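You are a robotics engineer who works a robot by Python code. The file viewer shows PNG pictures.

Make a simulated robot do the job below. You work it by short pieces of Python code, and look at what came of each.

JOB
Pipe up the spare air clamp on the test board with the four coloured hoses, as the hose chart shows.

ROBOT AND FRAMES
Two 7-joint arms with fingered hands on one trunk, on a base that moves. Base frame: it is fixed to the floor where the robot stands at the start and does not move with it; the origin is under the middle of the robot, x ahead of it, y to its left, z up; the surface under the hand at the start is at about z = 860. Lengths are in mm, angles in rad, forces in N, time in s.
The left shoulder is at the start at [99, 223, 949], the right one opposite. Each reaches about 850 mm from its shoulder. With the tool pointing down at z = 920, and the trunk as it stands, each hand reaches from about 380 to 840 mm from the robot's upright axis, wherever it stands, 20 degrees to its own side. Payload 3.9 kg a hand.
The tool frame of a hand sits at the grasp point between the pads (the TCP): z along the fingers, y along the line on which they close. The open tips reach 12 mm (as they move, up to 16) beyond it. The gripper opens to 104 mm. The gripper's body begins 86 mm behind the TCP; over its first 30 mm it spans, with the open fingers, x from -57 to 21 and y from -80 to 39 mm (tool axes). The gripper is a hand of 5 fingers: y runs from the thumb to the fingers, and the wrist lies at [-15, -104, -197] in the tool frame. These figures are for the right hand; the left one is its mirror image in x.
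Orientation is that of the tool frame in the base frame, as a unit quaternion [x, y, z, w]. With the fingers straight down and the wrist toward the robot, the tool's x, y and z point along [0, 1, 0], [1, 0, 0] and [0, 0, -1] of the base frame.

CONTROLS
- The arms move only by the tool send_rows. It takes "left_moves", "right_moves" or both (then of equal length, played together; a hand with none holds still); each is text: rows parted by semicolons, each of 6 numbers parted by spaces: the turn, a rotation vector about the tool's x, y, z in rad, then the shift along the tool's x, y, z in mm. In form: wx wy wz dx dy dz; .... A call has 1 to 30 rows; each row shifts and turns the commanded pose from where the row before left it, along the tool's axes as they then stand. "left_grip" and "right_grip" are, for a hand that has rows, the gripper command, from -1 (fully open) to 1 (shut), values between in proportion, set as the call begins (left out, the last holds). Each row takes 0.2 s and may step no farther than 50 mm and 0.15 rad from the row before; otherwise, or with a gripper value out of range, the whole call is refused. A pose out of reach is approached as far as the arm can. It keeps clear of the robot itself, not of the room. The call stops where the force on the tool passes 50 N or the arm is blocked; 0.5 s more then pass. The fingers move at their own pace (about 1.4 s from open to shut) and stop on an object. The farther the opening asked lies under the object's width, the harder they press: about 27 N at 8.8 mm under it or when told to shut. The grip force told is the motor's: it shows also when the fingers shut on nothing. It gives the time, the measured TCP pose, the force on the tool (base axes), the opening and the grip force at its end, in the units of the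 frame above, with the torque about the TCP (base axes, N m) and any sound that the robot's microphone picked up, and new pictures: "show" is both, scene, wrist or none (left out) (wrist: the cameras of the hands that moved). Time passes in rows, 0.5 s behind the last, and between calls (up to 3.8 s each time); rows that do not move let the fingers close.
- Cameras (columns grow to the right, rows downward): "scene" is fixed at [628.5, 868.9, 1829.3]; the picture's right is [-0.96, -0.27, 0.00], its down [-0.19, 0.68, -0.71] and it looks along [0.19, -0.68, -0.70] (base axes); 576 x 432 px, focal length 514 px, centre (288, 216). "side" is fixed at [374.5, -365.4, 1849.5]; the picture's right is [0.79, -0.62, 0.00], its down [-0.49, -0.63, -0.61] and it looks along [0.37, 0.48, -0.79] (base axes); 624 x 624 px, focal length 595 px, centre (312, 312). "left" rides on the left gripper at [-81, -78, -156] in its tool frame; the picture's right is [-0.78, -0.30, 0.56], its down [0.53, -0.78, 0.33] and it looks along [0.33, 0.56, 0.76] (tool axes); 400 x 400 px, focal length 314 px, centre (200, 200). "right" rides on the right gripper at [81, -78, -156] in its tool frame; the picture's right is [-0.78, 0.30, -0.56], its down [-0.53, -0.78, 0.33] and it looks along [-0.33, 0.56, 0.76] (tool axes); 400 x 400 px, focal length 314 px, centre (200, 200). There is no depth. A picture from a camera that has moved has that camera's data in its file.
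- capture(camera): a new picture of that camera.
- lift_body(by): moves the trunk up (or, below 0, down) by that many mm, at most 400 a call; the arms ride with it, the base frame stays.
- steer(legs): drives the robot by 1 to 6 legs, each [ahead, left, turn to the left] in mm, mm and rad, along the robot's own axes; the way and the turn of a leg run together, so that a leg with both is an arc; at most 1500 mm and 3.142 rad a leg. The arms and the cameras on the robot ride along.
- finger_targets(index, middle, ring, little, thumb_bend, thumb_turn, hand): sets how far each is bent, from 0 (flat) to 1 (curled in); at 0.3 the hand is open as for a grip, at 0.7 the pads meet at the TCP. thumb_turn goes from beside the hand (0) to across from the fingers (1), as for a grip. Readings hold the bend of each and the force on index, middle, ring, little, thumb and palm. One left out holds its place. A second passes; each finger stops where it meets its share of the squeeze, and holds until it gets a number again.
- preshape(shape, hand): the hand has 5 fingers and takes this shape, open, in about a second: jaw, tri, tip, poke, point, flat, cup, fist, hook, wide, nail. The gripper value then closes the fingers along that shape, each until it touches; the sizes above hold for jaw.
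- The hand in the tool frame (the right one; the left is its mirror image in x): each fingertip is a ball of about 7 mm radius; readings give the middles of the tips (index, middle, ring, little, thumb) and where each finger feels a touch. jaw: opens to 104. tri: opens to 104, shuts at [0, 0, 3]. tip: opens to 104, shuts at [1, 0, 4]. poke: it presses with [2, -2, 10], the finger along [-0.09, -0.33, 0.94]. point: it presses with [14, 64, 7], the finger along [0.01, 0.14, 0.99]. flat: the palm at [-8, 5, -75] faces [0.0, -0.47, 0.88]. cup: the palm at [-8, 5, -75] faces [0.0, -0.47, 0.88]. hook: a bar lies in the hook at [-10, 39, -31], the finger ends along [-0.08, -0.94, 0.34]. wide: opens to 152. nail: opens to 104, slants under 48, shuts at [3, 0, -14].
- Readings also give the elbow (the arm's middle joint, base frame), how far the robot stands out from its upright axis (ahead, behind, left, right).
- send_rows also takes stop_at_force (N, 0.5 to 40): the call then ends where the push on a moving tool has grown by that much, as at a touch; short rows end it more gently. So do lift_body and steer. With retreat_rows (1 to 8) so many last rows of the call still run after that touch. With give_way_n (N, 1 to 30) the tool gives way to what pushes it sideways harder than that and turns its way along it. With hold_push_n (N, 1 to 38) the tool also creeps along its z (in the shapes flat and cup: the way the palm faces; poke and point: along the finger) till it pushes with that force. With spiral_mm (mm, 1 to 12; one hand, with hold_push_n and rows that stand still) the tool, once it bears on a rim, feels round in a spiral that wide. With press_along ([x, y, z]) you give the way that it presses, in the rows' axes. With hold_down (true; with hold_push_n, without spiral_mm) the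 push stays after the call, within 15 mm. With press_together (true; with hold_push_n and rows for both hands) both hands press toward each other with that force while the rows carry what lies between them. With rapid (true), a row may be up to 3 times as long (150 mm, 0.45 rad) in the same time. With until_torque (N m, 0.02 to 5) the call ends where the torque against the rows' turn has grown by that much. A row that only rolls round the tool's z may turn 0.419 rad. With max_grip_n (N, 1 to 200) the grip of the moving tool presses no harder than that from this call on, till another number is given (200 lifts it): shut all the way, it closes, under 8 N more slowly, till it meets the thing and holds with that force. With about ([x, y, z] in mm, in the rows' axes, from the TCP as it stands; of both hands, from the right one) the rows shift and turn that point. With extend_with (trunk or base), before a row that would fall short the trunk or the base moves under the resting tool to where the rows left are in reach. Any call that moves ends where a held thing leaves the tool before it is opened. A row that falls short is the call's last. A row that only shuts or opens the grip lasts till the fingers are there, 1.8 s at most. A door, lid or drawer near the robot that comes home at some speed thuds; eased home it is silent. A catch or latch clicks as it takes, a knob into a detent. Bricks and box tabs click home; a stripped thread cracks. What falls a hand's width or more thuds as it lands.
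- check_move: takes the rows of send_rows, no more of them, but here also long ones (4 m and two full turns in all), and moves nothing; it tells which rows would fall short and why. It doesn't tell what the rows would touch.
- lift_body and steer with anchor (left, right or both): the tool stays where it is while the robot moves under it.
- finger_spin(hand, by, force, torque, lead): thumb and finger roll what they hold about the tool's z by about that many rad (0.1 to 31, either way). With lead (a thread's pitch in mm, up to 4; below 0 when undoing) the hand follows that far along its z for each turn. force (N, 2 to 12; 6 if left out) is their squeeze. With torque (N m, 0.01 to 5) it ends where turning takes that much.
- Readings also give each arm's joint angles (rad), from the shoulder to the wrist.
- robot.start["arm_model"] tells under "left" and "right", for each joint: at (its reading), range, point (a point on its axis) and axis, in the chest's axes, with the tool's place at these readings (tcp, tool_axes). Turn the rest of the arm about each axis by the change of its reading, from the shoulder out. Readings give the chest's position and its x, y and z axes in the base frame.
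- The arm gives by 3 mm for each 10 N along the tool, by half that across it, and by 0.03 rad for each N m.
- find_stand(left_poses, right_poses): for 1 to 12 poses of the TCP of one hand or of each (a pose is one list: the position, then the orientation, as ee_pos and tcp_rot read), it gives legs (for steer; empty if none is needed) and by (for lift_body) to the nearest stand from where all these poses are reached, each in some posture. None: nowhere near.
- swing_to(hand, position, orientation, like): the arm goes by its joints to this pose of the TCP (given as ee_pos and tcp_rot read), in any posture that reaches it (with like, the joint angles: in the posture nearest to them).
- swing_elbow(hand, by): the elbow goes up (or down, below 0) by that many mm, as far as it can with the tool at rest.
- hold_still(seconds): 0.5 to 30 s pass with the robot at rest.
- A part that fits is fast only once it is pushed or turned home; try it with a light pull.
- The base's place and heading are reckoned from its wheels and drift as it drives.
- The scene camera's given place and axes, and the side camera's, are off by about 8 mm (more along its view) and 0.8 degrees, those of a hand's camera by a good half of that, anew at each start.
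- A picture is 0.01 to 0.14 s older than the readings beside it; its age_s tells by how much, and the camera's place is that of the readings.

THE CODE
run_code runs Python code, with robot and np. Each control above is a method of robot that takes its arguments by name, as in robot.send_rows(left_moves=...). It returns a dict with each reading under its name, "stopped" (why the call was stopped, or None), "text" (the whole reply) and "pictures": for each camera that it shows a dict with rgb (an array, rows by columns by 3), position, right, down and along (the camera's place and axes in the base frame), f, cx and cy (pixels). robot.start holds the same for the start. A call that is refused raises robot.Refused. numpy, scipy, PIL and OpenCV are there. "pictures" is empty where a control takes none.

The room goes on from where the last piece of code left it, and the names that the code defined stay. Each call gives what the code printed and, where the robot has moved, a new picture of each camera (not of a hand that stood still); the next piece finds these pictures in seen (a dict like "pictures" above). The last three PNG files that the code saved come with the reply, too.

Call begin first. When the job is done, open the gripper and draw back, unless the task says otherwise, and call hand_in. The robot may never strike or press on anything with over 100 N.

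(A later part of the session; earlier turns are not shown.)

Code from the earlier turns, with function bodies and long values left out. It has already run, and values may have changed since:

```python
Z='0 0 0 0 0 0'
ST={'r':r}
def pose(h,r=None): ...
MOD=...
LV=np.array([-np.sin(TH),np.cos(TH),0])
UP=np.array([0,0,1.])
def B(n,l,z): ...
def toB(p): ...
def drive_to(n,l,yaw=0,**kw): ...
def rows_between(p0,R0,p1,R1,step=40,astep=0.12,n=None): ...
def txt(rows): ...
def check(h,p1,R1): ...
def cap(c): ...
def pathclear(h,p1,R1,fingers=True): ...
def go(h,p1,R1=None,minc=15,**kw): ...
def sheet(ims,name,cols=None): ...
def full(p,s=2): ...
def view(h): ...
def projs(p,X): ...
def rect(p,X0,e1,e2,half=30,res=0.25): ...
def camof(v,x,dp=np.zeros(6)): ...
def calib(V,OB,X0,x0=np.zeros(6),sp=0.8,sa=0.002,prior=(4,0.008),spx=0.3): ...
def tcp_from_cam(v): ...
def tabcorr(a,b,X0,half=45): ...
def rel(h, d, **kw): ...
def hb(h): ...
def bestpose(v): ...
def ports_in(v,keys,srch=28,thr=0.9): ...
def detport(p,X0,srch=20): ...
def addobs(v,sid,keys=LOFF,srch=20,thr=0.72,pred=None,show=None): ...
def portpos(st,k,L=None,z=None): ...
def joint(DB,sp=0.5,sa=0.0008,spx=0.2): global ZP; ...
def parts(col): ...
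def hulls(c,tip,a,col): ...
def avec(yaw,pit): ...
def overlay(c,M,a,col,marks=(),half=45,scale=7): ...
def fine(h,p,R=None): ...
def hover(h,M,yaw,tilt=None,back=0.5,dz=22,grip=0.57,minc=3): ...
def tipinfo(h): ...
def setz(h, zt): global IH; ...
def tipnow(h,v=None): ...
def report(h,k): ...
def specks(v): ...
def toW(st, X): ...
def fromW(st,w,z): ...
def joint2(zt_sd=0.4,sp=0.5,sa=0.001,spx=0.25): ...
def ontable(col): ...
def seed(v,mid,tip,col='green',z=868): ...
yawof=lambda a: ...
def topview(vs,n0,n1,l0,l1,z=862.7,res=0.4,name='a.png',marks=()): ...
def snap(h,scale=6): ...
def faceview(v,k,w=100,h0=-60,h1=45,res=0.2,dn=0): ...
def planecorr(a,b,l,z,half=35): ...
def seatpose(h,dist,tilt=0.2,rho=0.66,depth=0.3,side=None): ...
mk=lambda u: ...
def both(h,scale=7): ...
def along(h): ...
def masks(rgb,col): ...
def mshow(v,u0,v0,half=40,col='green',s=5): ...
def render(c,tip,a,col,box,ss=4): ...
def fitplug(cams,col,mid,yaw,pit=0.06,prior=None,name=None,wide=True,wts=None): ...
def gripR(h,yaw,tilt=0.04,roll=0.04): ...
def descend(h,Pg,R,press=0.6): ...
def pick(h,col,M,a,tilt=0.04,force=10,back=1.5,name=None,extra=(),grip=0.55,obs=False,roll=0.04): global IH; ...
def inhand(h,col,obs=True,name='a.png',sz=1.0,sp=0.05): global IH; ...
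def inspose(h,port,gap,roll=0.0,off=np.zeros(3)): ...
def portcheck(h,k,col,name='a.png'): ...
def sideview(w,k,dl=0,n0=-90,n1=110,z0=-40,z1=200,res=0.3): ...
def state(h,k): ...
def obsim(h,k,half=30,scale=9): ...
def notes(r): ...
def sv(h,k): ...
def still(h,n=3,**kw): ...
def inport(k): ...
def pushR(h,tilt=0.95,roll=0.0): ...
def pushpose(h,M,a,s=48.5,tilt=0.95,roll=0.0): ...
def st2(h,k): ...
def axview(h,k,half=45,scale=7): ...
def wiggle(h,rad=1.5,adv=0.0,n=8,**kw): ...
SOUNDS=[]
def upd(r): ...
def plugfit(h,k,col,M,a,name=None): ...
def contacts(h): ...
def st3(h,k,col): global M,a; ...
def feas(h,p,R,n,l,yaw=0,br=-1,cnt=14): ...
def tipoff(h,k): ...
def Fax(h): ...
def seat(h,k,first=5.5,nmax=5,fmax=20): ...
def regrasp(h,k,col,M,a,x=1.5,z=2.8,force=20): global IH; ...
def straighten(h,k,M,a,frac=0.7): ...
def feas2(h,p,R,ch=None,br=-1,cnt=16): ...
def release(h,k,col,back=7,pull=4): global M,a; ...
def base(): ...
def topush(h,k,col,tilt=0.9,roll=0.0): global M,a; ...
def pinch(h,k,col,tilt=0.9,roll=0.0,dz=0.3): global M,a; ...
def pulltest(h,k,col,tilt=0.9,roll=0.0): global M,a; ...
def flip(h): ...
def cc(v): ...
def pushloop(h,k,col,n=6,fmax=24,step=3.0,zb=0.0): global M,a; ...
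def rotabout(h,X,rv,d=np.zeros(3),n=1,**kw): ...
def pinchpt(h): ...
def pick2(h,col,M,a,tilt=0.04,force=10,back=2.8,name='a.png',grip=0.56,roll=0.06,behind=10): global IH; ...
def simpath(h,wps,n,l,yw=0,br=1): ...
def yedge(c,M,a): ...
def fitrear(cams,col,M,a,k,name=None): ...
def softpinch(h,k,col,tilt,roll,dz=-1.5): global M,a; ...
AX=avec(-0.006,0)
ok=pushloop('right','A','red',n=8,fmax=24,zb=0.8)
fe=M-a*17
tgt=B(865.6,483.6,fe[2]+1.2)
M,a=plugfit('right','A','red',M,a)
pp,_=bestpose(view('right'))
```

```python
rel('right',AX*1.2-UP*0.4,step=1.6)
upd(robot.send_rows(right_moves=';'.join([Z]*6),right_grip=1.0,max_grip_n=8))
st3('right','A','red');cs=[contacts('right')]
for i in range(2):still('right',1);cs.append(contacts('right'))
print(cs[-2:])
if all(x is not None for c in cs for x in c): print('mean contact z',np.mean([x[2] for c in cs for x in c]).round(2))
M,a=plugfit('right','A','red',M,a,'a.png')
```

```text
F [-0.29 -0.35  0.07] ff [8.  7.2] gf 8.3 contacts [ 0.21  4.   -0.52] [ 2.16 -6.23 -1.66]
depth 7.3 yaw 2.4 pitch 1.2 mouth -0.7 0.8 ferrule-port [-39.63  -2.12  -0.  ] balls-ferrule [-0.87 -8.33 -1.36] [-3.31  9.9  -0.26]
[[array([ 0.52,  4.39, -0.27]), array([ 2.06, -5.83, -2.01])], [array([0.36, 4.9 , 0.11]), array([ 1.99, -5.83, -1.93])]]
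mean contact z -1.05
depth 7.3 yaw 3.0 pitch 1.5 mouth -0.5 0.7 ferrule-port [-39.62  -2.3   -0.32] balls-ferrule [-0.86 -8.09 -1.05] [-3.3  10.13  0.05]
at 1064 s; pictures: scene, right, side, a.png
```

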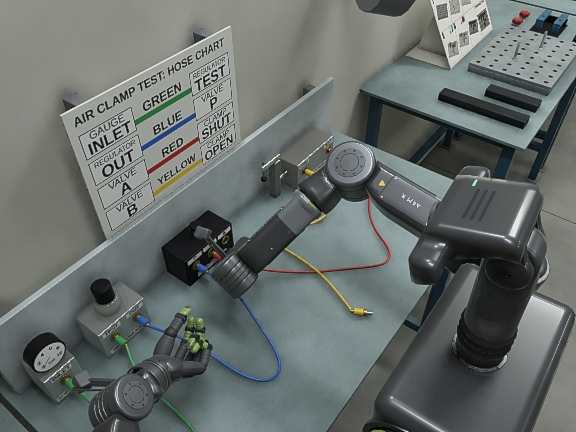

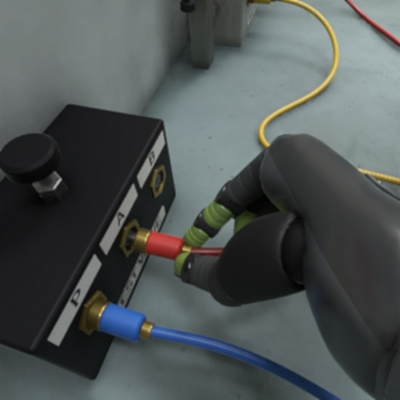

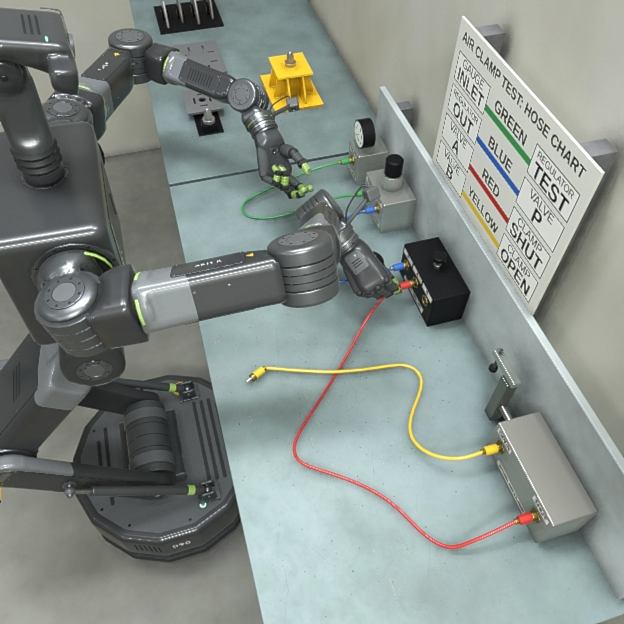

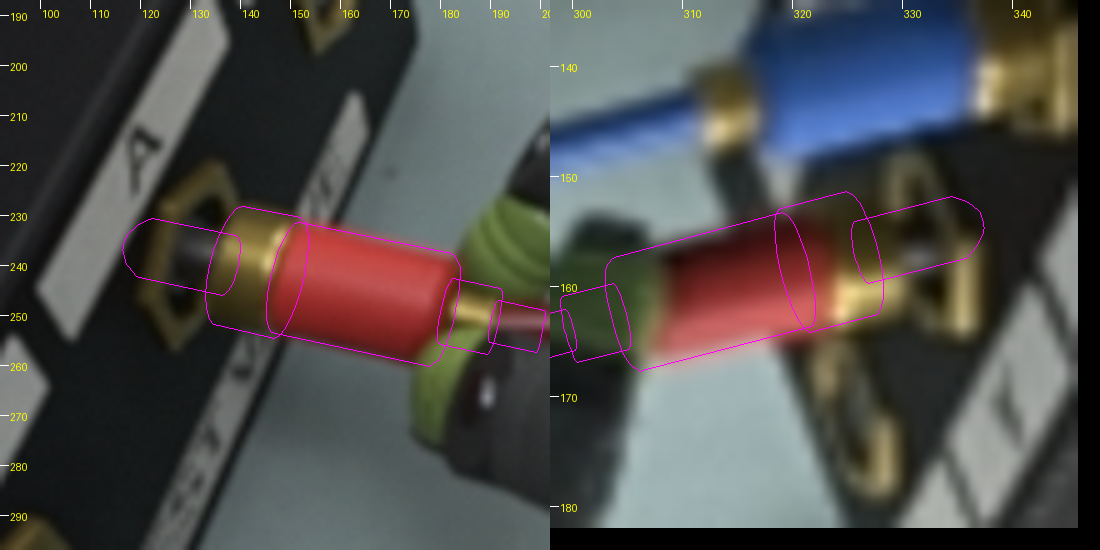

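```python
upd(robot.send_rows(right_moves=';'.join([Z]*2),right_grip=0.7))
M,a=plugfit('right','A','red',M,a)
rel('right',-UP*2.2+LV*0.8+AX*0.6,step=1.6)
M,a=plugfit('right','A','red',M,a)
upd(robot.send_rows(right_moves=';'.join([Z]*6),right_grip=1.0,max_grip_n=8))
st3('right','A','red');cs=[contacts('right')]
for i in range(2):still('right',1);cs.append(contacts('right'))
print(cs[-2:])
if all(x is not None for c in cs for x in c): print('mean contact z',np.mean([x[2] for c in cs for x in c]).round(2))
M,a=plugfit('right','A','red',M,a,'a.png')
```

```text
depth 7.3 yaw 3.5 pitch 1.5 mouth -0.4 0.9 ferrule-port [-39.62  -2.59  -0.2 ] balls-ferrule [ -1.08 -14.18  -0.3 ] [-2.57 16.74 -0.83]
depth 8.2 yaw 4.4 pitch 1.0 mouth -0.6 0.9 ferrule-port [-38.68  -3.31   0.21] balls-ferrule [ -2.27 -12.98  -3.57] [-2.45 16.82 -3.6 ]
F [-0.16 -0.22  0.14] ff [6.7 5.6] gf 8.1 contacts [-0.28  4.2   0.25] [ 0.71 -6.11  0.63]
depth 7.9 yaw 4.4 pitch 1.5 mouth -0.6 1.0 ferrule-port [-38.95  -3.35  -0.03] balls-ferrule [-0.84 -8.22 -2.78] [-2.29 10.8  -3.01]
[[array([-0.66,  3.81,  0.07]), array([ 0.29, -6.  ,  1.32])], [array([ 0.54,  4.19, -0.77]), array([ 0.57, -6.71,  0.79])]]
mean contact z 0.38
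depth 8.0 yaw 4.7 pitch 1.9 mouth -0.6 0.9 ferrule-port [-38.82  -3.56  -0.41] balls-ferrule [-0.97 -8.01 -2.4 ] [-2.42 11.01 -2.63]
at 1069 s; pictures: scene, right, side, a.png
```

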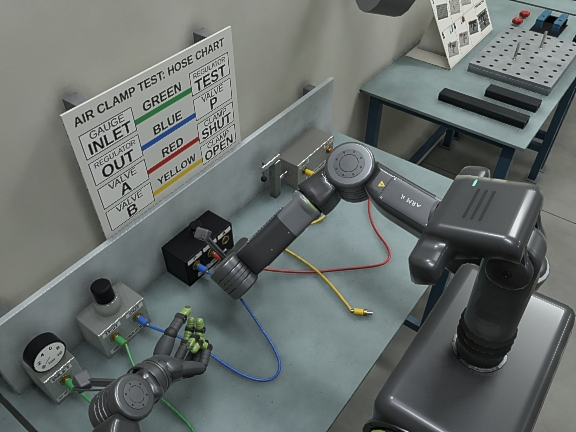

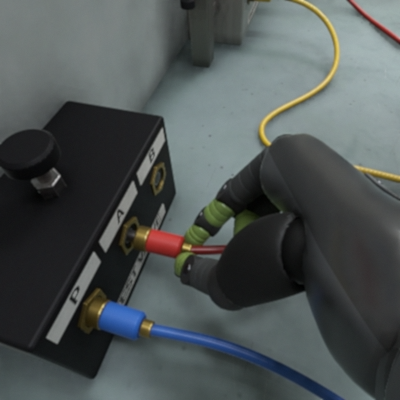

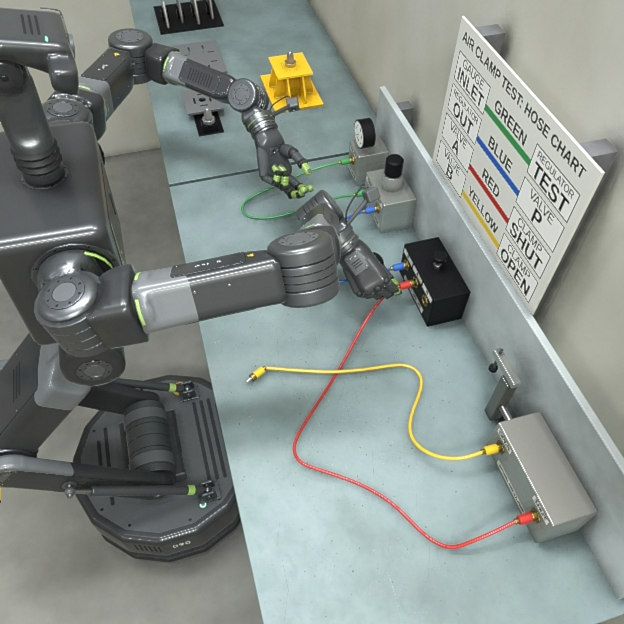

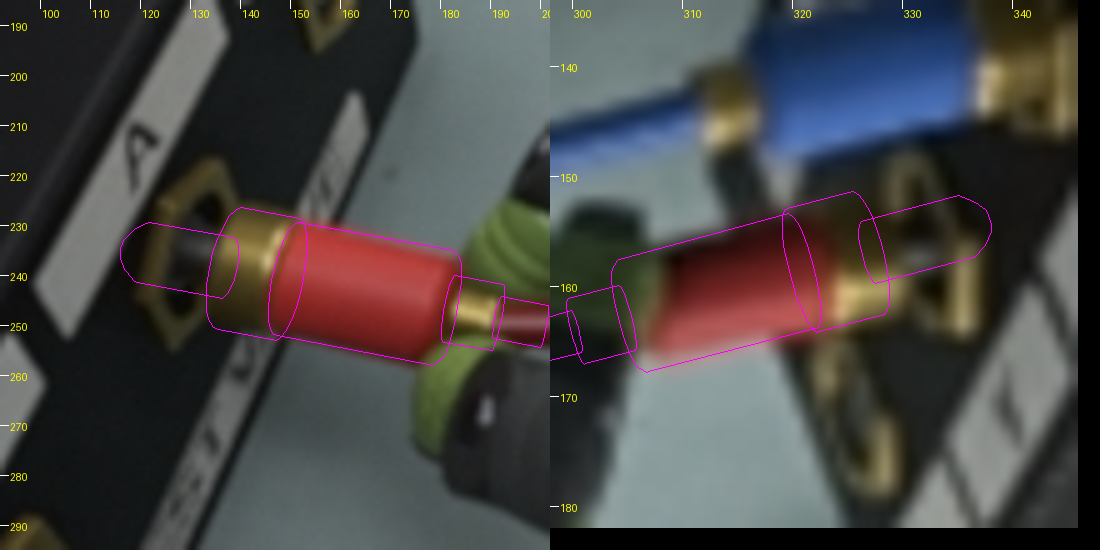

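```python
rel('right',LV*2.4+AX*1.3+UP*0.4,step=1.5);st3('right','A','red')
rel('right',LV*0.3+AX*1.2+UP*0.4,step=1.5,max_grip_n=17);st3('right','A','red')
still('right',2);st3('right','A','red')
```

```text
F [-2.49 -0.78  0.3 ] ff [7.2 5.6] gf 8.4 contacts [-0.64  3.61 -0.42] [ 0.29 -6.1   0.81]
depth 9.1 yaw 2.3 pitch 3.1 mouth -0.3 0.9 ferrule-port [-37.83  -1.59  -1.11] balls-ferrule [-0.57 -6.96 -0.41] [-1.99 12.06 -0.68]
F [-3.08 -0.91 -0.1 ] ff [14.  12.3] gf 17.4 contacts [-0.58  3.21  0.14] [ 1.44 -4.32 -0.59]
depth 9.0 yaw 2.4 pitch 3.4 mouth -0.3 1.0 ferrule-port [-37.89  -1.65  -1.24] balls-ferrule [-0.42 -6.78 -0.64] [-2.48 11.15  0.51]
F [-4.15 -0.75 -0.3 ] ff [15.1 13.3] gf 17.2 contacts [0.43 4.1  0.81] [ 0.35 -5.11 -0.04]
depth 9.1 yaw 2.4 pitch 3.3 mouth -0.4 1.1 ferrule-port [-37.83  -1.76  -1.03] balls-ferrule [-0.43 -6.64 -0.88] [-2.49 11.29  0.27]
at 1071 s; pictures: scene, side
```

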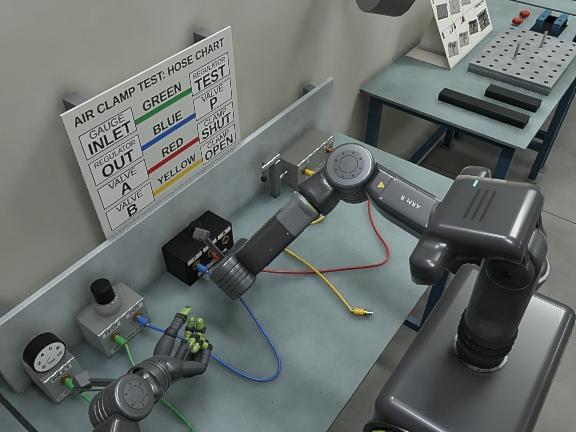

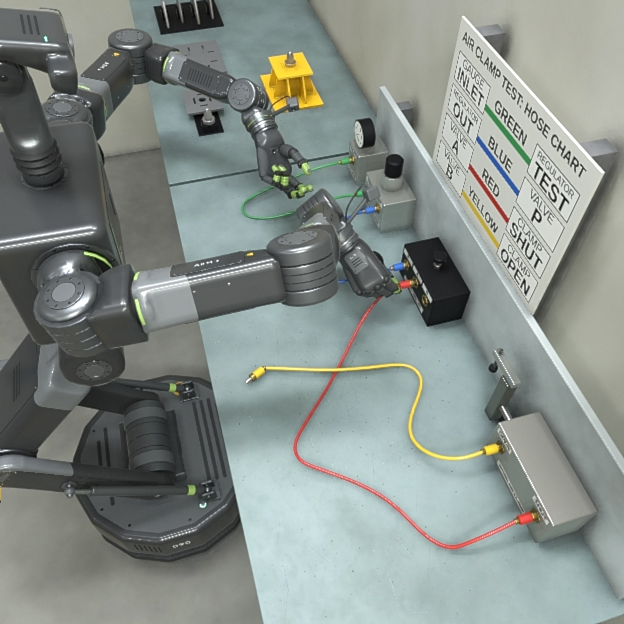

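```python
rel('right',LV*0.5+AX*1.2+UP*0.6,step=1.5,max_grip_n=25);st3('right','A','red')
ok=False
if min(np.array(ST['r']['right_finger forces'])[[0,4]])>5: ok=pushloop('right','A','red',n=8,fmax=24,zb=1.0)
print(ok,SOUNDS[-1])
M,a=plugfit('right','A','red',M,a,'a.png')
```

```text
F [-6.52 -1.21 -1.  ] ff [21.6 18.3] gf 25.2 contacts [0.96 3.99 0.46] [ 0.15 -2.5   0.41]
depth 7.6 yaw 3.2 pitch 4.2 mouth 0.2 1.0 ferrule-port [-39.21  -1.8   -1.86] balls-ferrule [ 0.37 -6.65 -0.8 ] [-1.26  9.37  0.1 ]
F [-9.43 -2.27 -0.2 ] ff [22.7 18.4] gf 25.0 contacts [-0.02  2.7   1.36] [ 0.19 -4.3   0.33]
depth 8.1 yaw 1.4 pitch 3.2 mouth -0.0 1.4 ferrule-port [-38.8   -0.73  -0.78] balls-ferrule [-0.   -6.62 -1.62] [-1.59  9.4  -0.73]
F [-11.85  -2.16  -0.8 ] ff [24.5 18.6] gf 25.4 contacts [0.05 2.7  0.64] [-0.62 -4.49 -1.07]
depth 9.5 yaw -0.1 pitch -0.7 mouth 0.4 1.0 ferrule-port [-37.54   0.74   1.42] balls-ferrule [ 0.69 -7.01 -2.34] [-0.88  9.02 -1.45]
F [-15.    -2.88  -1.1 ] ff [26.  18.6] gf 24.3 contacts [0.12 2.5  0.06] [ 1.24 -5.32  0.41]
depth 9.3 yaw -0.6 pitch -1.6 mouth 0.2 0.8 ferrule-port [-37.72   0.82   1.8 ] balls-ferrule [ 1.27 -6.9  -2.5 ] [-1.8  10.45 -2.05]
   >> ['heard: snap']
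F [-14.06  -2.83  -1.2 ] ff [26.4 18.7] gf 25.1 contacts [-0.06  2.9   0.3 ] [ 1.24 -5.12  0.41]
depth 13.7 yaw 0.0 pitch -3.7 mouth -0.7 0.5 ferrule-port [-33.19  -0.54   2.63] balls-ferrule [ 2.   -7.21 -4.12] [-1.09 10.14 -3.7 ]
True (1074.4, ['heard: snap'])
depth 14.0 yaw 0.8 pitch -2.6 mouth -0.7 0.6 ferrule-port [-32.94  -0.89   2.05] balls-ferrule [ 1.74 -6.88 -3.6 ] [-1.35 10.47 -3.19]
at 1075 s; pictures: scene, right, side, a.png
```

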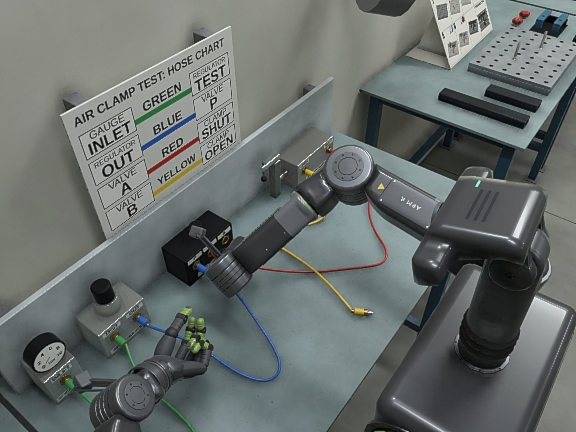

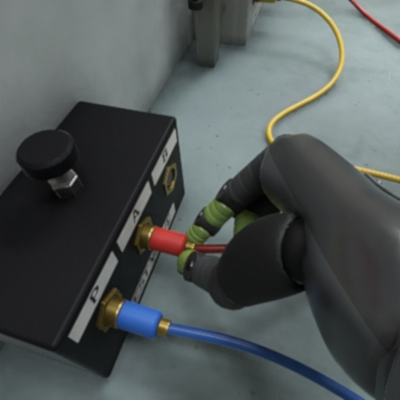

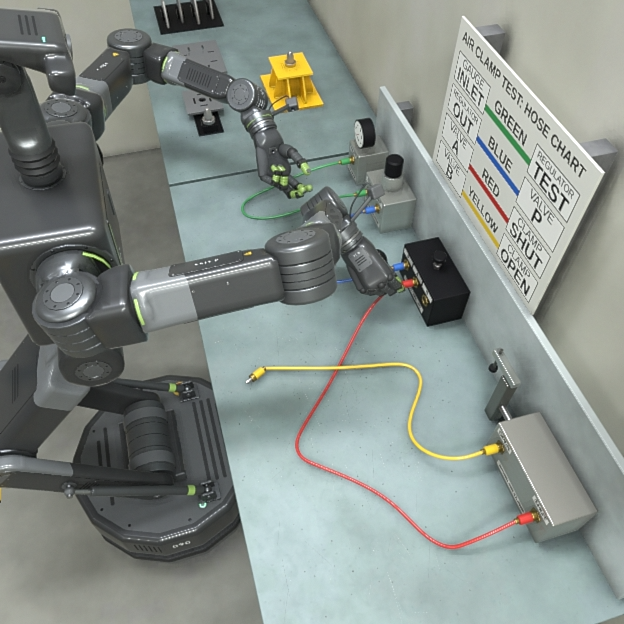

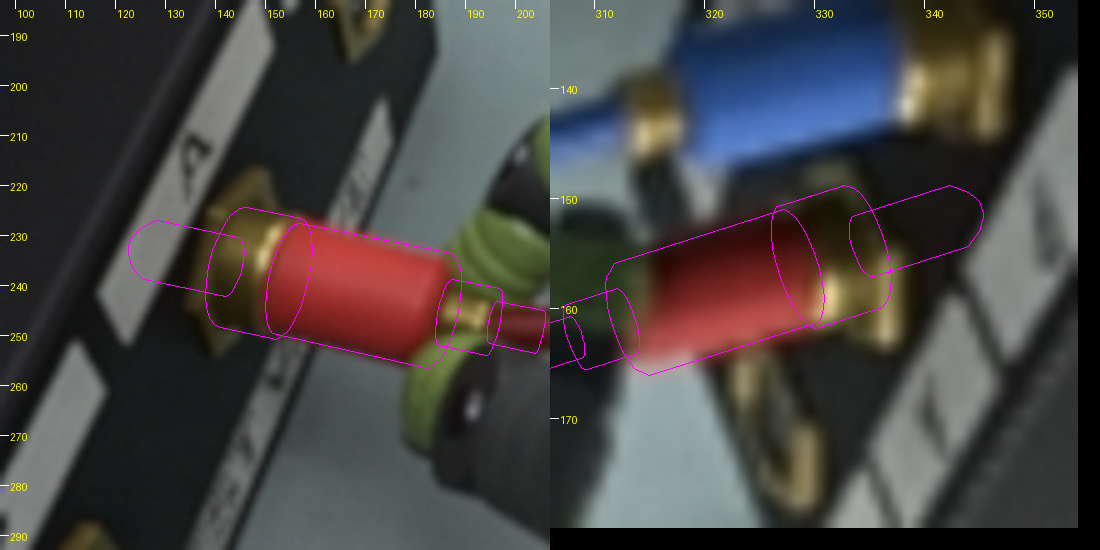

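```python
release('right','A','red',back=8,pull=4.5)
rel('right',-AX*40+UP*70,step=25)
upd(robot.preshape(shape='tri',hand='right'))
upd(robot.send_rows(right_moves=';'.join([Z]*2),right_grip=0.56,max_grip_n=10))
go('right',B(690,350,1080),gripR('right',np.radians(30),0.4,0))
s1=cap('side');s2=cap('scene')
topview([s1,s2],440,980,-100,800,z=863,res=1.2,name='b.png');
print(ST['r']['right_joint angles'],base())
```

```text
right B [872.67 486.84 915.6 ] F [-1.24 -2.54 -0.7 ] w 3.6 gf 24.4 ff [23.3, 0.1, 0.0, 0.0, 17.8, 0.0] []
pull 6.1
depth 13.5 yaw 1.5 pitch 0.6 mouth -1.0 1.4 ferrule-port [-33.49  -1.68   1.07] balls-ferrule [-11.1  -15.2   20.49] [-10.11  24.29  21.44]
off by [-0.5  -2.95 -1.2 ] 0.007810248470310329
[2.321, 1.004, -2.032, 2.389, -1.916, 1.634, -0.653] (np.float64(279.6657760456702), np.float64(600.6855697524063), np.float64(-0.003167856839910277))
at 1086 s; pictures: scene, right, side, a.png, b.png
```

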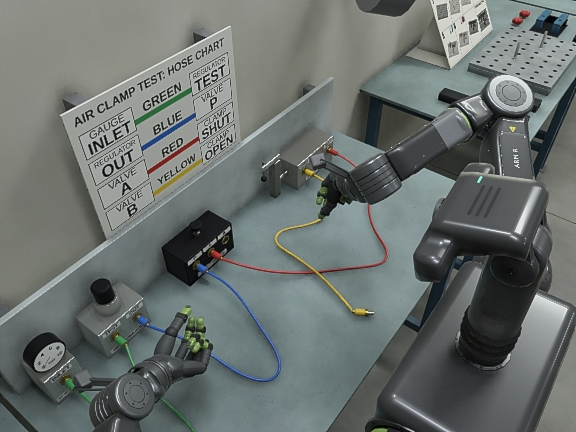

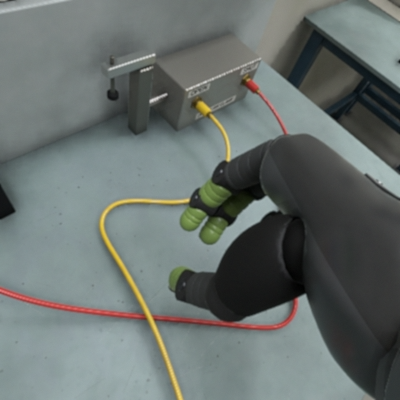

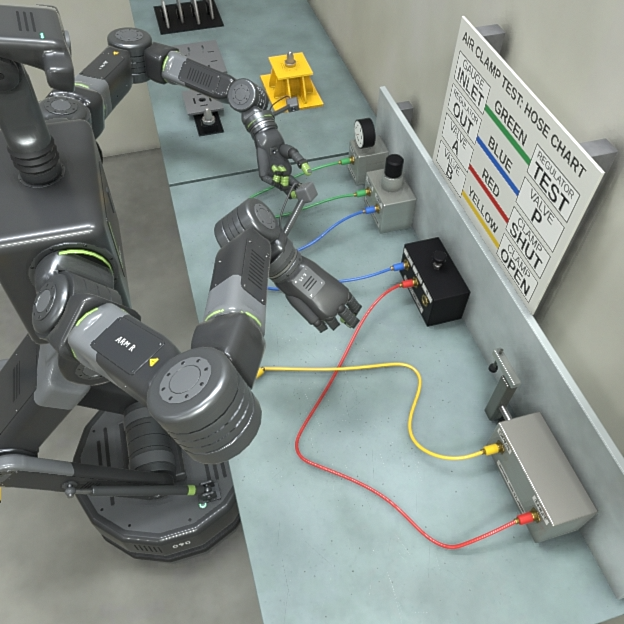

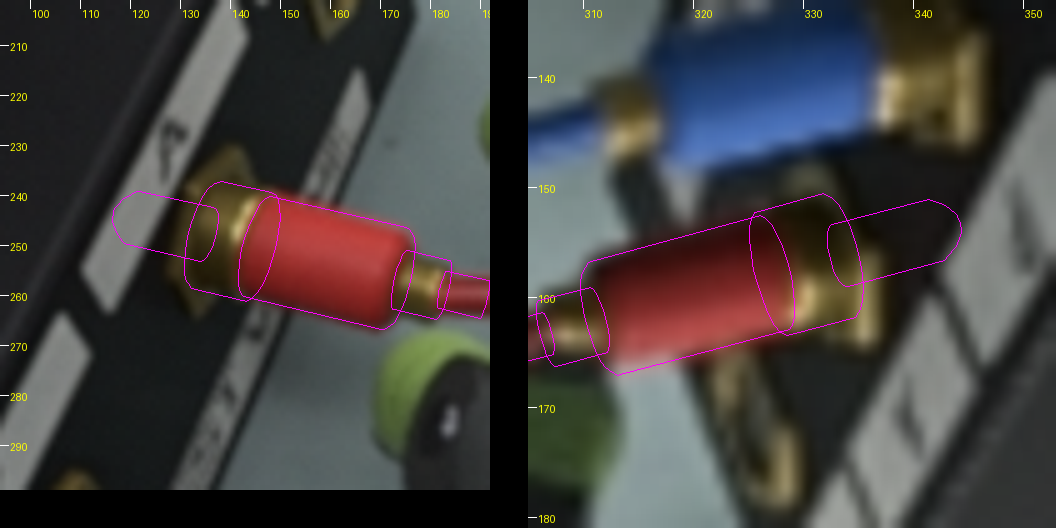

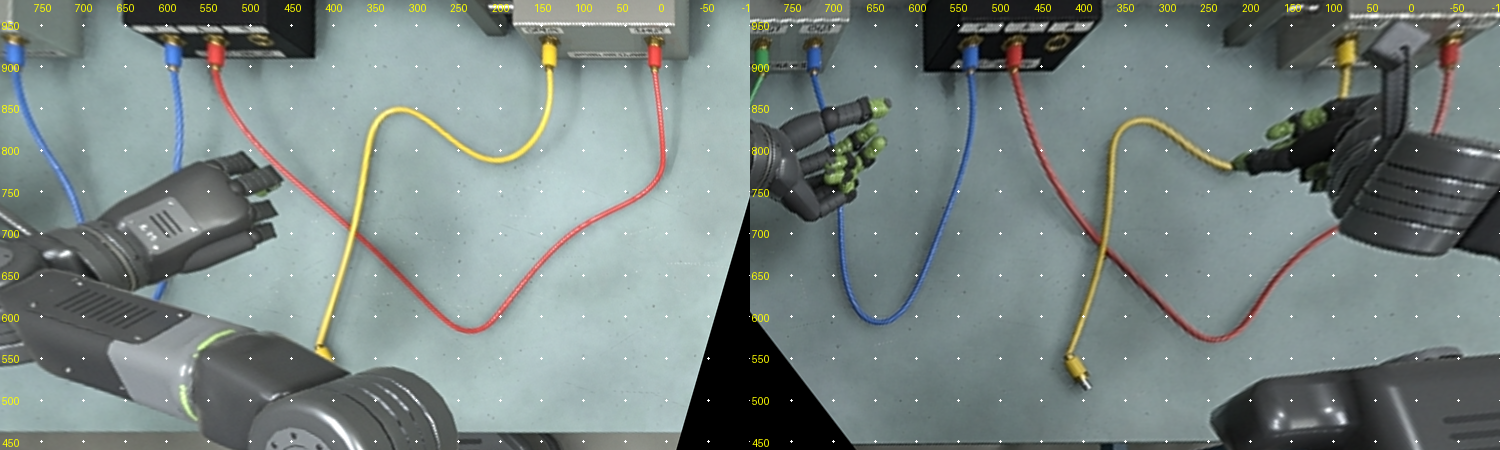

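```python
print(MOD['right']['rng'])
wps=[(540,405,875,212),(560,420,900,165),(600,440,900,120),(660,440,900,70),(740,420,880,20)]
for st in [(130,480),(130,600),(160,680)]:
    print(st);simpath('right',wps,*st,br=-1)
```

```text
[[-1.15  2.97]
 [-0.4   2.57]
 [-2.57  2.57]
 [ 0.03  2.51]
 [-2.86  2.86]
 [-2.01  2.01]
 [-3.    3.  ]]
(130, 480)
(540, 405, 875, 212) (0.72, array([ 1.45,  0.59, -1.67,  1.52,  2.14, -1.21, -1.36]))
(560, 420, 900, 165) (0.67, array([ 1.5 ,  0.75, -1.69,  1.84,  1.67, -0.75, -0.31]))
(600, 440, 900, 120) (0.57, array([ 1.15,  0.61, -1.29,  1.95,  0.78, -1.18,  0.81]))
(660, 440, 900, 70) (0.24, array([ 1.06,  0.26, -1.13,  1.68,  0.35, -1.76,  1.4 ]))
(740, 420, 880, 20) (0.31, array([ 1.5 , -0.09, -1.78,  0.77,  1.03, -1.69,  2.13]))
(130, 600)
(540, 405, 875, 212) (0.62, array([ 1.37,  0.84, -1.55,  1.53,  2.12, -1.39, -1.55]))
(560, 420, 900, 165) (0.68, array([ 0.79,  0.87, -0.73,  1.83,  1.55, -1.29, -0.62]))
(600, 440, 900, 120) (0.51, array([ 0.67,  0.73, -0.62,  2.01,  0.85, -1.32,  0.31]))
(660, 440, 900, 70) (0.28, array([ 0.52, -0.12, -0.15,  1.85, -0.33, -1.7 ,  0.39]))
(740, 420, 880, 20) (0.19, array([ 0.87, -0.21, -0.14,  1.11, -0.73, -1.77,  1.26]))
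(160, 680)
(540, 405, 875, 212) (0.63, array([ 1.52,  1.04, -1.79,  1.59,  2.22, -1.38, -1.73]))
(560, 420, 900, 165) (0.66, array([ 0.76,  1.16, -0.78,  1.86,  1.79, -1.18, -0.82]))
(600, 440, 900, 120) (0.44, array([ 0.6 ,  1.07, -0.63,  2.07,  1.07, -1.09,  0.26]))
(660, 440, 900, 70) (0.52, array([ 1.34,  0.94, -1.52,  2.  ,  0.68, -1.38,  1.52]))
(740, 420, 880, 20) (0.5, array([ 1.7 ,  0.47, -2.06,  1.37,  1.14, -1.5 ,  2.23]))
at 1086 s; pictures: none, as the robot has not moved
```

```python
go('left',B(690,800,1100),None)
go('left',B(680,1000,1100),gripR('left',np.radians(-30),0.4,0))
flip('right')
r=drive_to(160,650);print(r['stopped'],base())
print(toB(pose('right')[0]),toB(pose('left')[0]))
```

```text
[ 2.32  1.   -2.03  2.39 -1.92  1.64 -0.65] [ 2.32  1.   -2.03  2.39  1.23 -1.64  2.49]
[2.248, 1.016, -1.944, 2.393, 1.213, -1.682, 2.478]
None (np.float64(161.00901822024713), np.float64(649.8004740316462), np.float64(0.0028321431600897284))
[ 569.12  398.06 1079.  ] [ 558.38 1048.78 1099.5 ]
at 1099 s; pictures: scene, right, left, side
```

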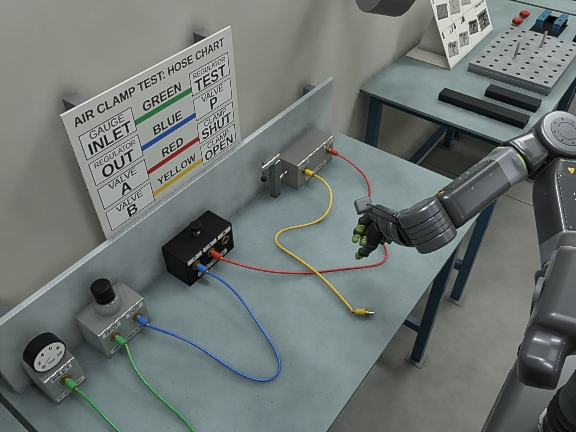

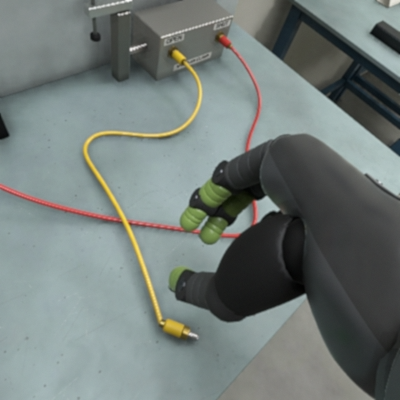

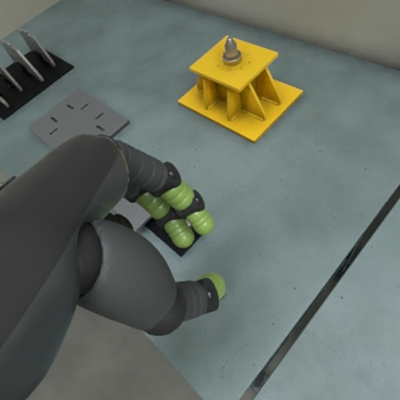

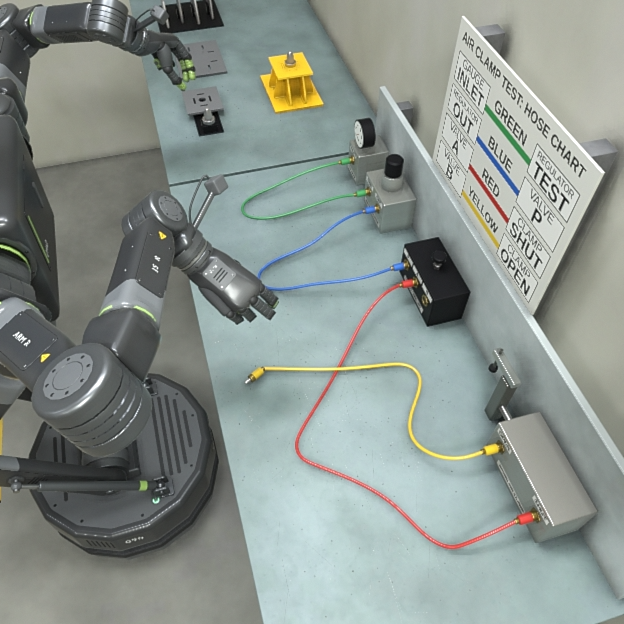

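```python
v=view('right');M,yaw=seed(v,(173,329),(198,337),'yellow');yaw%=2*np.pi;print(toB(M),np.degrees(yaw))
for n_,l_,z_,y_,t_ in [(590,410,1020,90,0.15),(565,405,970,150,0.05)]:
    R=gripR('right',np.radians(y_),t_,0);t=check('right',B(n_,l_,z_),R);print(t[:60])
    if not t.startswith('every'):break
    go('right',B(n_,l_,z_),R);print(ST['r']['right_joint angles'])
else:
    R=gripR('right',yaw,0.05,0);p=M-avec(yaw,0)*8+UP*40;t=check('right',p,R);print(t[:60])
    if t.startswith('every'):
        go('right',p,R,minc=5);print(ST['r']['right_joint angles'])
        v=view('right');M,a=fitplug([cc(v)],'yellow',M,yaw,prior=ontable('yellow'),name='a.png')
```

```text
[549.67 393.6  868.  ] 212.4267256070189
every row is in reach
right fingertips at the last pose, as 
[2.128, 1.208, -2.021, 2.238, 1.215, -1.054, 1.189]
every row is in reach
right fingertips at the last pose, as 
[1.995, 1.257, -2.042, 2.007, 1.951, -0.84, -0.454]
every row is in reach
right fingertips at the last pose, as 
[1.698, 0.956, -1.925, 1.597, 2.286, -1.354, -1.67]
fit mid [547.12 392.53 868.18] yaw 209.4 pitch 3.0 tip [521.02 377.84 869.76] cost 67
at 1106 s; pictures: scene, right, side, a.png
```

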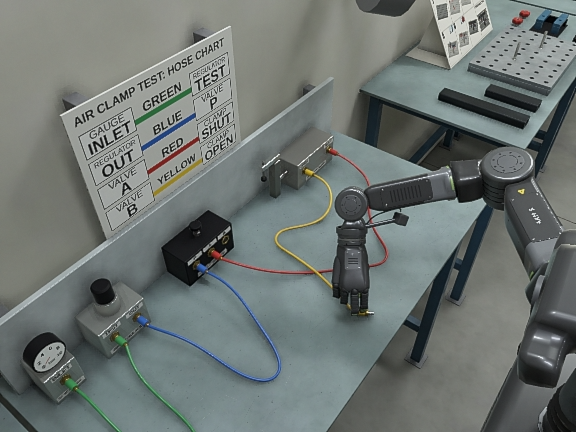

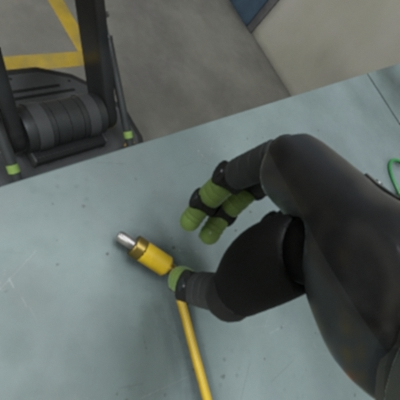

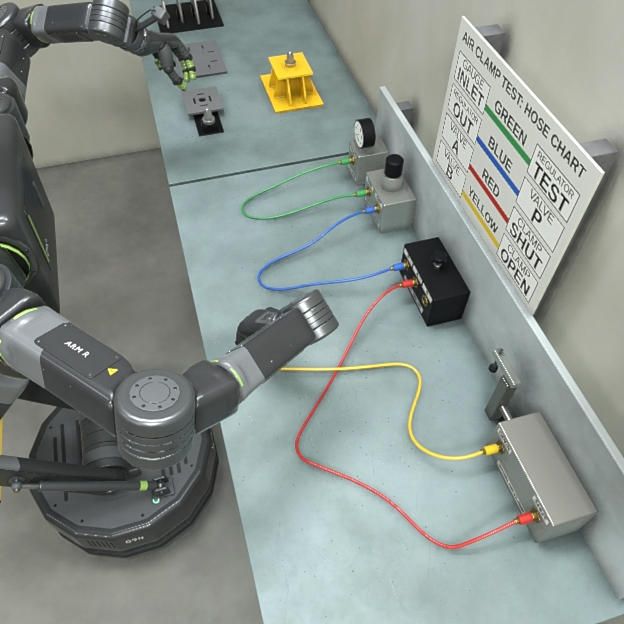

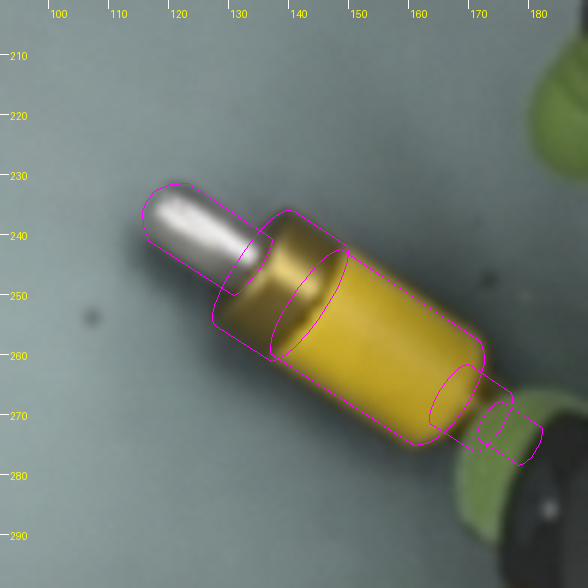

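```python
M,a=pick('right','yellow',M,a,back=3.0,grip=0.56,roll=0.0,tilt=0.05,name='b.png')
rel('right',UP*18,step=9);tipinfo('right')
wps=[(552,430,895,175),(556,485,900,150),(565,525,905,125),(630,530,908,80),(715,470,908,40),(790,405,905,5)]
p0,R0=pose('right');rows=[]
for n_,l_,z_,y_ in wps:
    R1=gripR('right',np.radians(y_),0.05,0);rows+=list(rows_between(p0,R0,B(n_,l_,z_),R1,150,0.5));p0,R0=B(n_,l_,z_),R1
print(robot.check_move(right_moves=txt(rows))['text'][:400])
```

```text
fit mid [547.48 391.25 868.05] yaw -149.8 pitch 3.6 tip [521.61 376.18 869.92] cost 68
down at [550.69 393.39 870.97] want [550.07 392.76 868.05]
right B [551.03 392.65 871.1 ] F [-0.2  -0.84  1.8 ] w 25.8 gf 3.7 ff [0.0, 1.7, 0.0, 0.1, 0.8, 0.0] []
[None, [-13.8, 16.2, 11.1], None, None, [4.1, -23.5, 11.5]]
t 1110.9 w 17.3 gf 10.1 ff [3.  2.8 5.8] tips [  8.7  13.8   4.1  -8.7  13.7   2.6   0.6 -11.1   0.8] touch [[9.7, 8.6, 3.7], [-8.4, 8.5, 2.6], [-0.4, -5.9, 3.1]]
fit mid [546.69 394.54 868.02] yaw -150.5 pitch 3.0 tip [520.61 379.81 869.58] cost 54
in tool [2.94 2.69 3.02] [99.99  1.55 -0.34]
t 1111.7 w 15.8 gf 9.9 ff [3.9 3.6 7.3] tips [  8.   13.6   2.7  -9.1  12.8   3.2   1.3 -12.1   1.2] touch [[8.3, 8.8, 3.7], [-9.9, 8.1, 2.6], [-0.8, -6.4, 3.2]]
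every row is in reach
right fingertips at the last pose, as now bent (base frame): [[888.0, 67.0, 903.0], [872.0, 73.0, 902.0], [859.0, 95.0, 969.0], [847.0, 99.0, 974.0], [889.0, 94.0, 904.0]]
at 1112 s; pictures: scene, right, side, b.png
```

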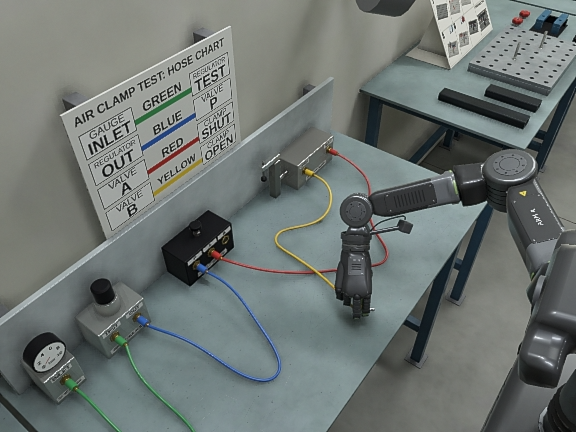

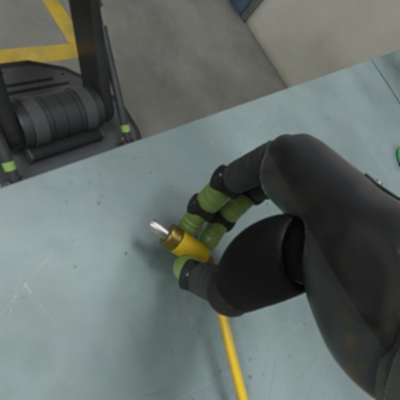

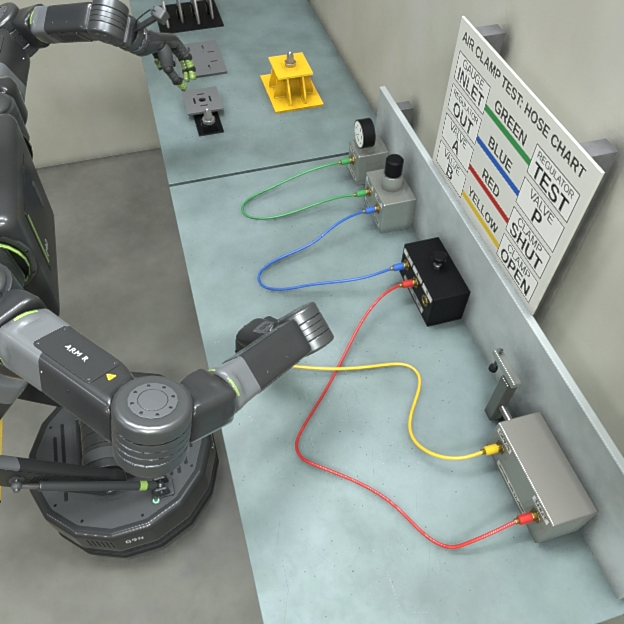

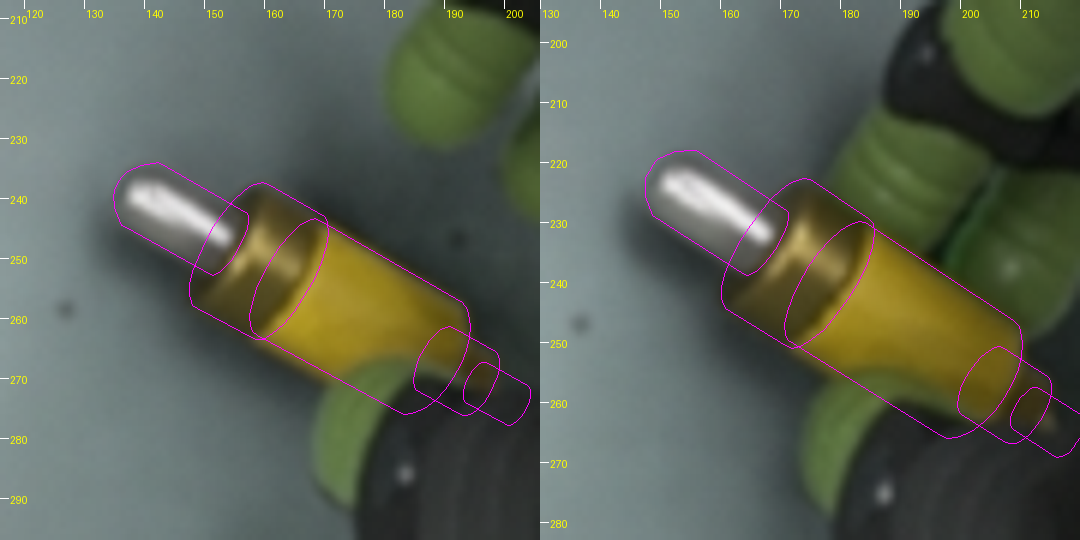

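```python
for n_,l_,z_,y_ in wps[:3]:
    go('right',B(n_,l_,z_),gripR('right',np.radians(y_),0.05,0),step=25,minc=2);tipinfo('right');hb('right')
s1=cap('side');s2=cap('scene')
topview([s1,s2],440,980,-100,800,z=863,res=1.2,name='b.png');
```

```text
t 1113.2 w 15.8 gf 9.2 ff [4.  3.6 7.2] tips [  8.   13.6   2.7  -9.1  12.8   3.2   0.8 -10.5   2.3] touch [[9.3, 9.6, 4.2], [-8.9, 7.4, 2.8], [0.0, -6.0, 4.5]]
right B [551.89 431.12 895.2 ] F [ 1.13 -0.41  0.4 ] w 15.8 gf 9.2 ff [4.0, 3.6, 0.0, 0.0, 7.2, 0.0] []
t 1114.6 w 15.8 gf 10.0 ff [3.9 3.7 7.1] tips [  8.   13.6   2.7  -9.1  12.8   3.2   0.8 -10.5   2.3] touch [[9.5, 9.3, 4.6], [-9.2, 8.0, 3.0], [0.1, -5.9, 4.3]]
right B [556.41 484.96 901.5 ] F [ 0.15 -0.91  0.  ] w 15.8 gf 10.0 ff [3.9, 3.7, 0.1, 0.0, 7.1, 0.0] []
t 1116.0 w 15.6 gf 9.9 ff [3.8 3.7 7. ] tips [  8.   13.6   2.7  -9.1  12.8   3.2   0.8 -10.5   2.3] touch [[8.2, 8.9, 3.5], [-8.2, 7.5, 2.8], [-0.1, -6.2, 4.0]]
right B [564.14 524.57 903.3 ] F [0.41 0.06 0.  ] w 15.6 gf 9.9 ff [3.8, 3.7, 0.0, 0.1, 7.0, 0.1] []
at 1116 s; pictures: scene, right, side, b.png
```

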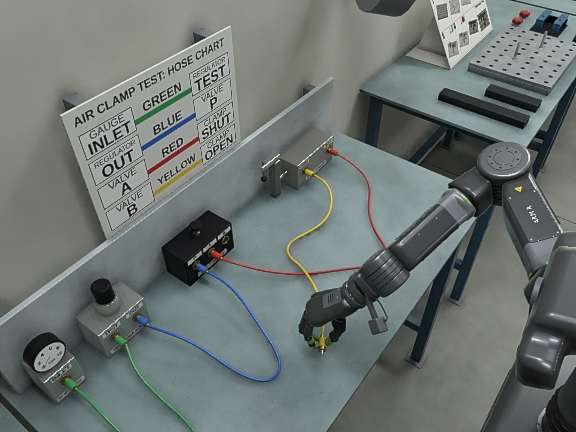

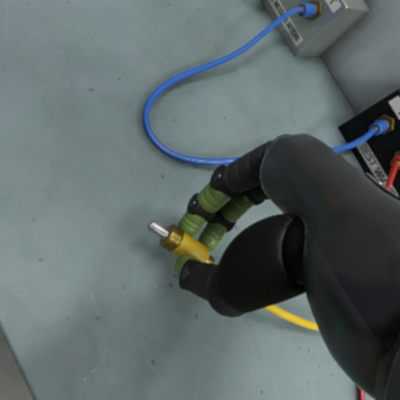

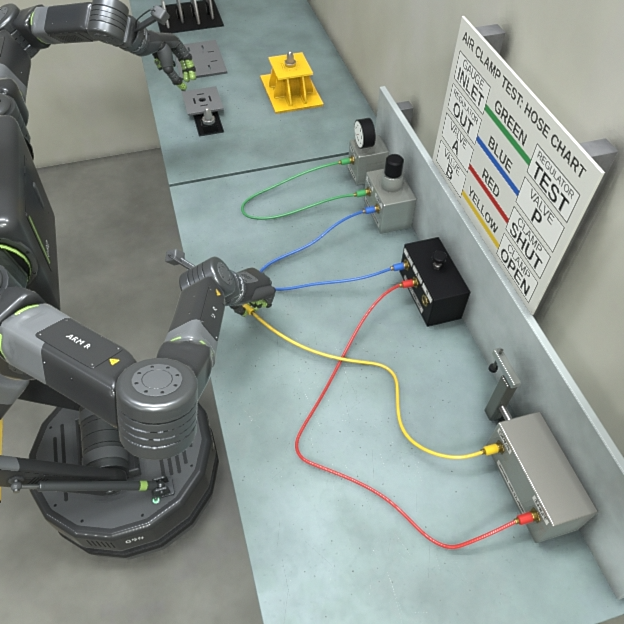

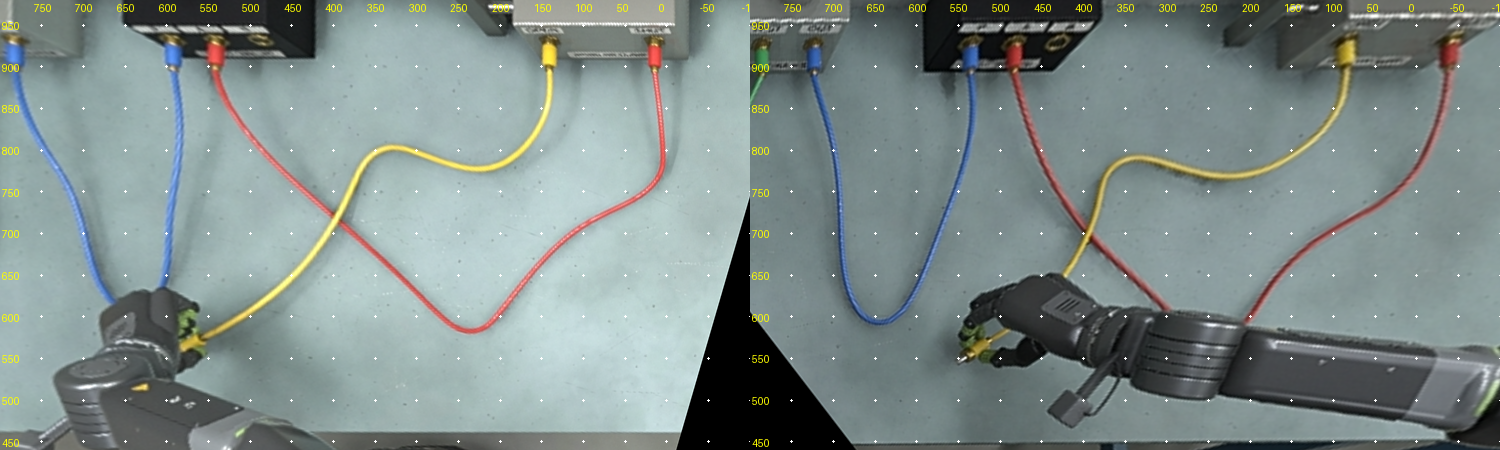

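```python
for n_,l_,z_,y_ in [(540,535,903,118),(560,520,905,75),(620,480,908,35)]:
    go('right',B(n_,l_,z_),gripR('right',np.radians(y_),0.05,0),step=25,minc=2);tipinfo('right');print(ST['r']['right_joint angles'])
s1=cap('side');s2=cap('scene')
topview([s1,s2],440,980,-100,800,z=863,res=1.2,name='b.png');
```

```text
t 1117.1 w 15.7 gf 9.6 ff [3.4 4.3 7. ] tips [  8.   13.6   2.7  -9.1  12.8   3.2   0.1 -10.7   1.5] touch [[9.6, 9.3, 3.9], [-8.8, 8.4, 3.2], [-0.4, -5.5, 2.2]]
[1.724, 0.895, -1.99, 2.32, 0.782, -0.937, 1.25]
t 1118.9 w 14.6 gf 9.7 ff [3.2 4.2 6.7] tips [  8.   14.1   4.1  -8.4  14.6   3.9   0.1 -10.7   1.5] touch [[8.1, 8.0, 3.7], [-8.6, 9.5, 4.2], [0.2, -6.6, 3.9]]
[1.627, 0.714, -1.881, 2.299, 0.752, -1.52, 1.977]
t 1120.7 w 14.6 gf 9.6 ff [3.3 4.  6.8] tips [  8.   14.1   4.1  -8.4  14.6   3.9   0.1 -10.7   1.5] touch [[7.7, 9.4, 4.2], [-9.5, 9.5, 4.1], [-0.6, -5.5, 3.9]]
[1.576, 0.583, -1.758, 1.962, 0.976, -1.82, 2.347]
at 1121 s; pictures: scene, right, side, b.png
```

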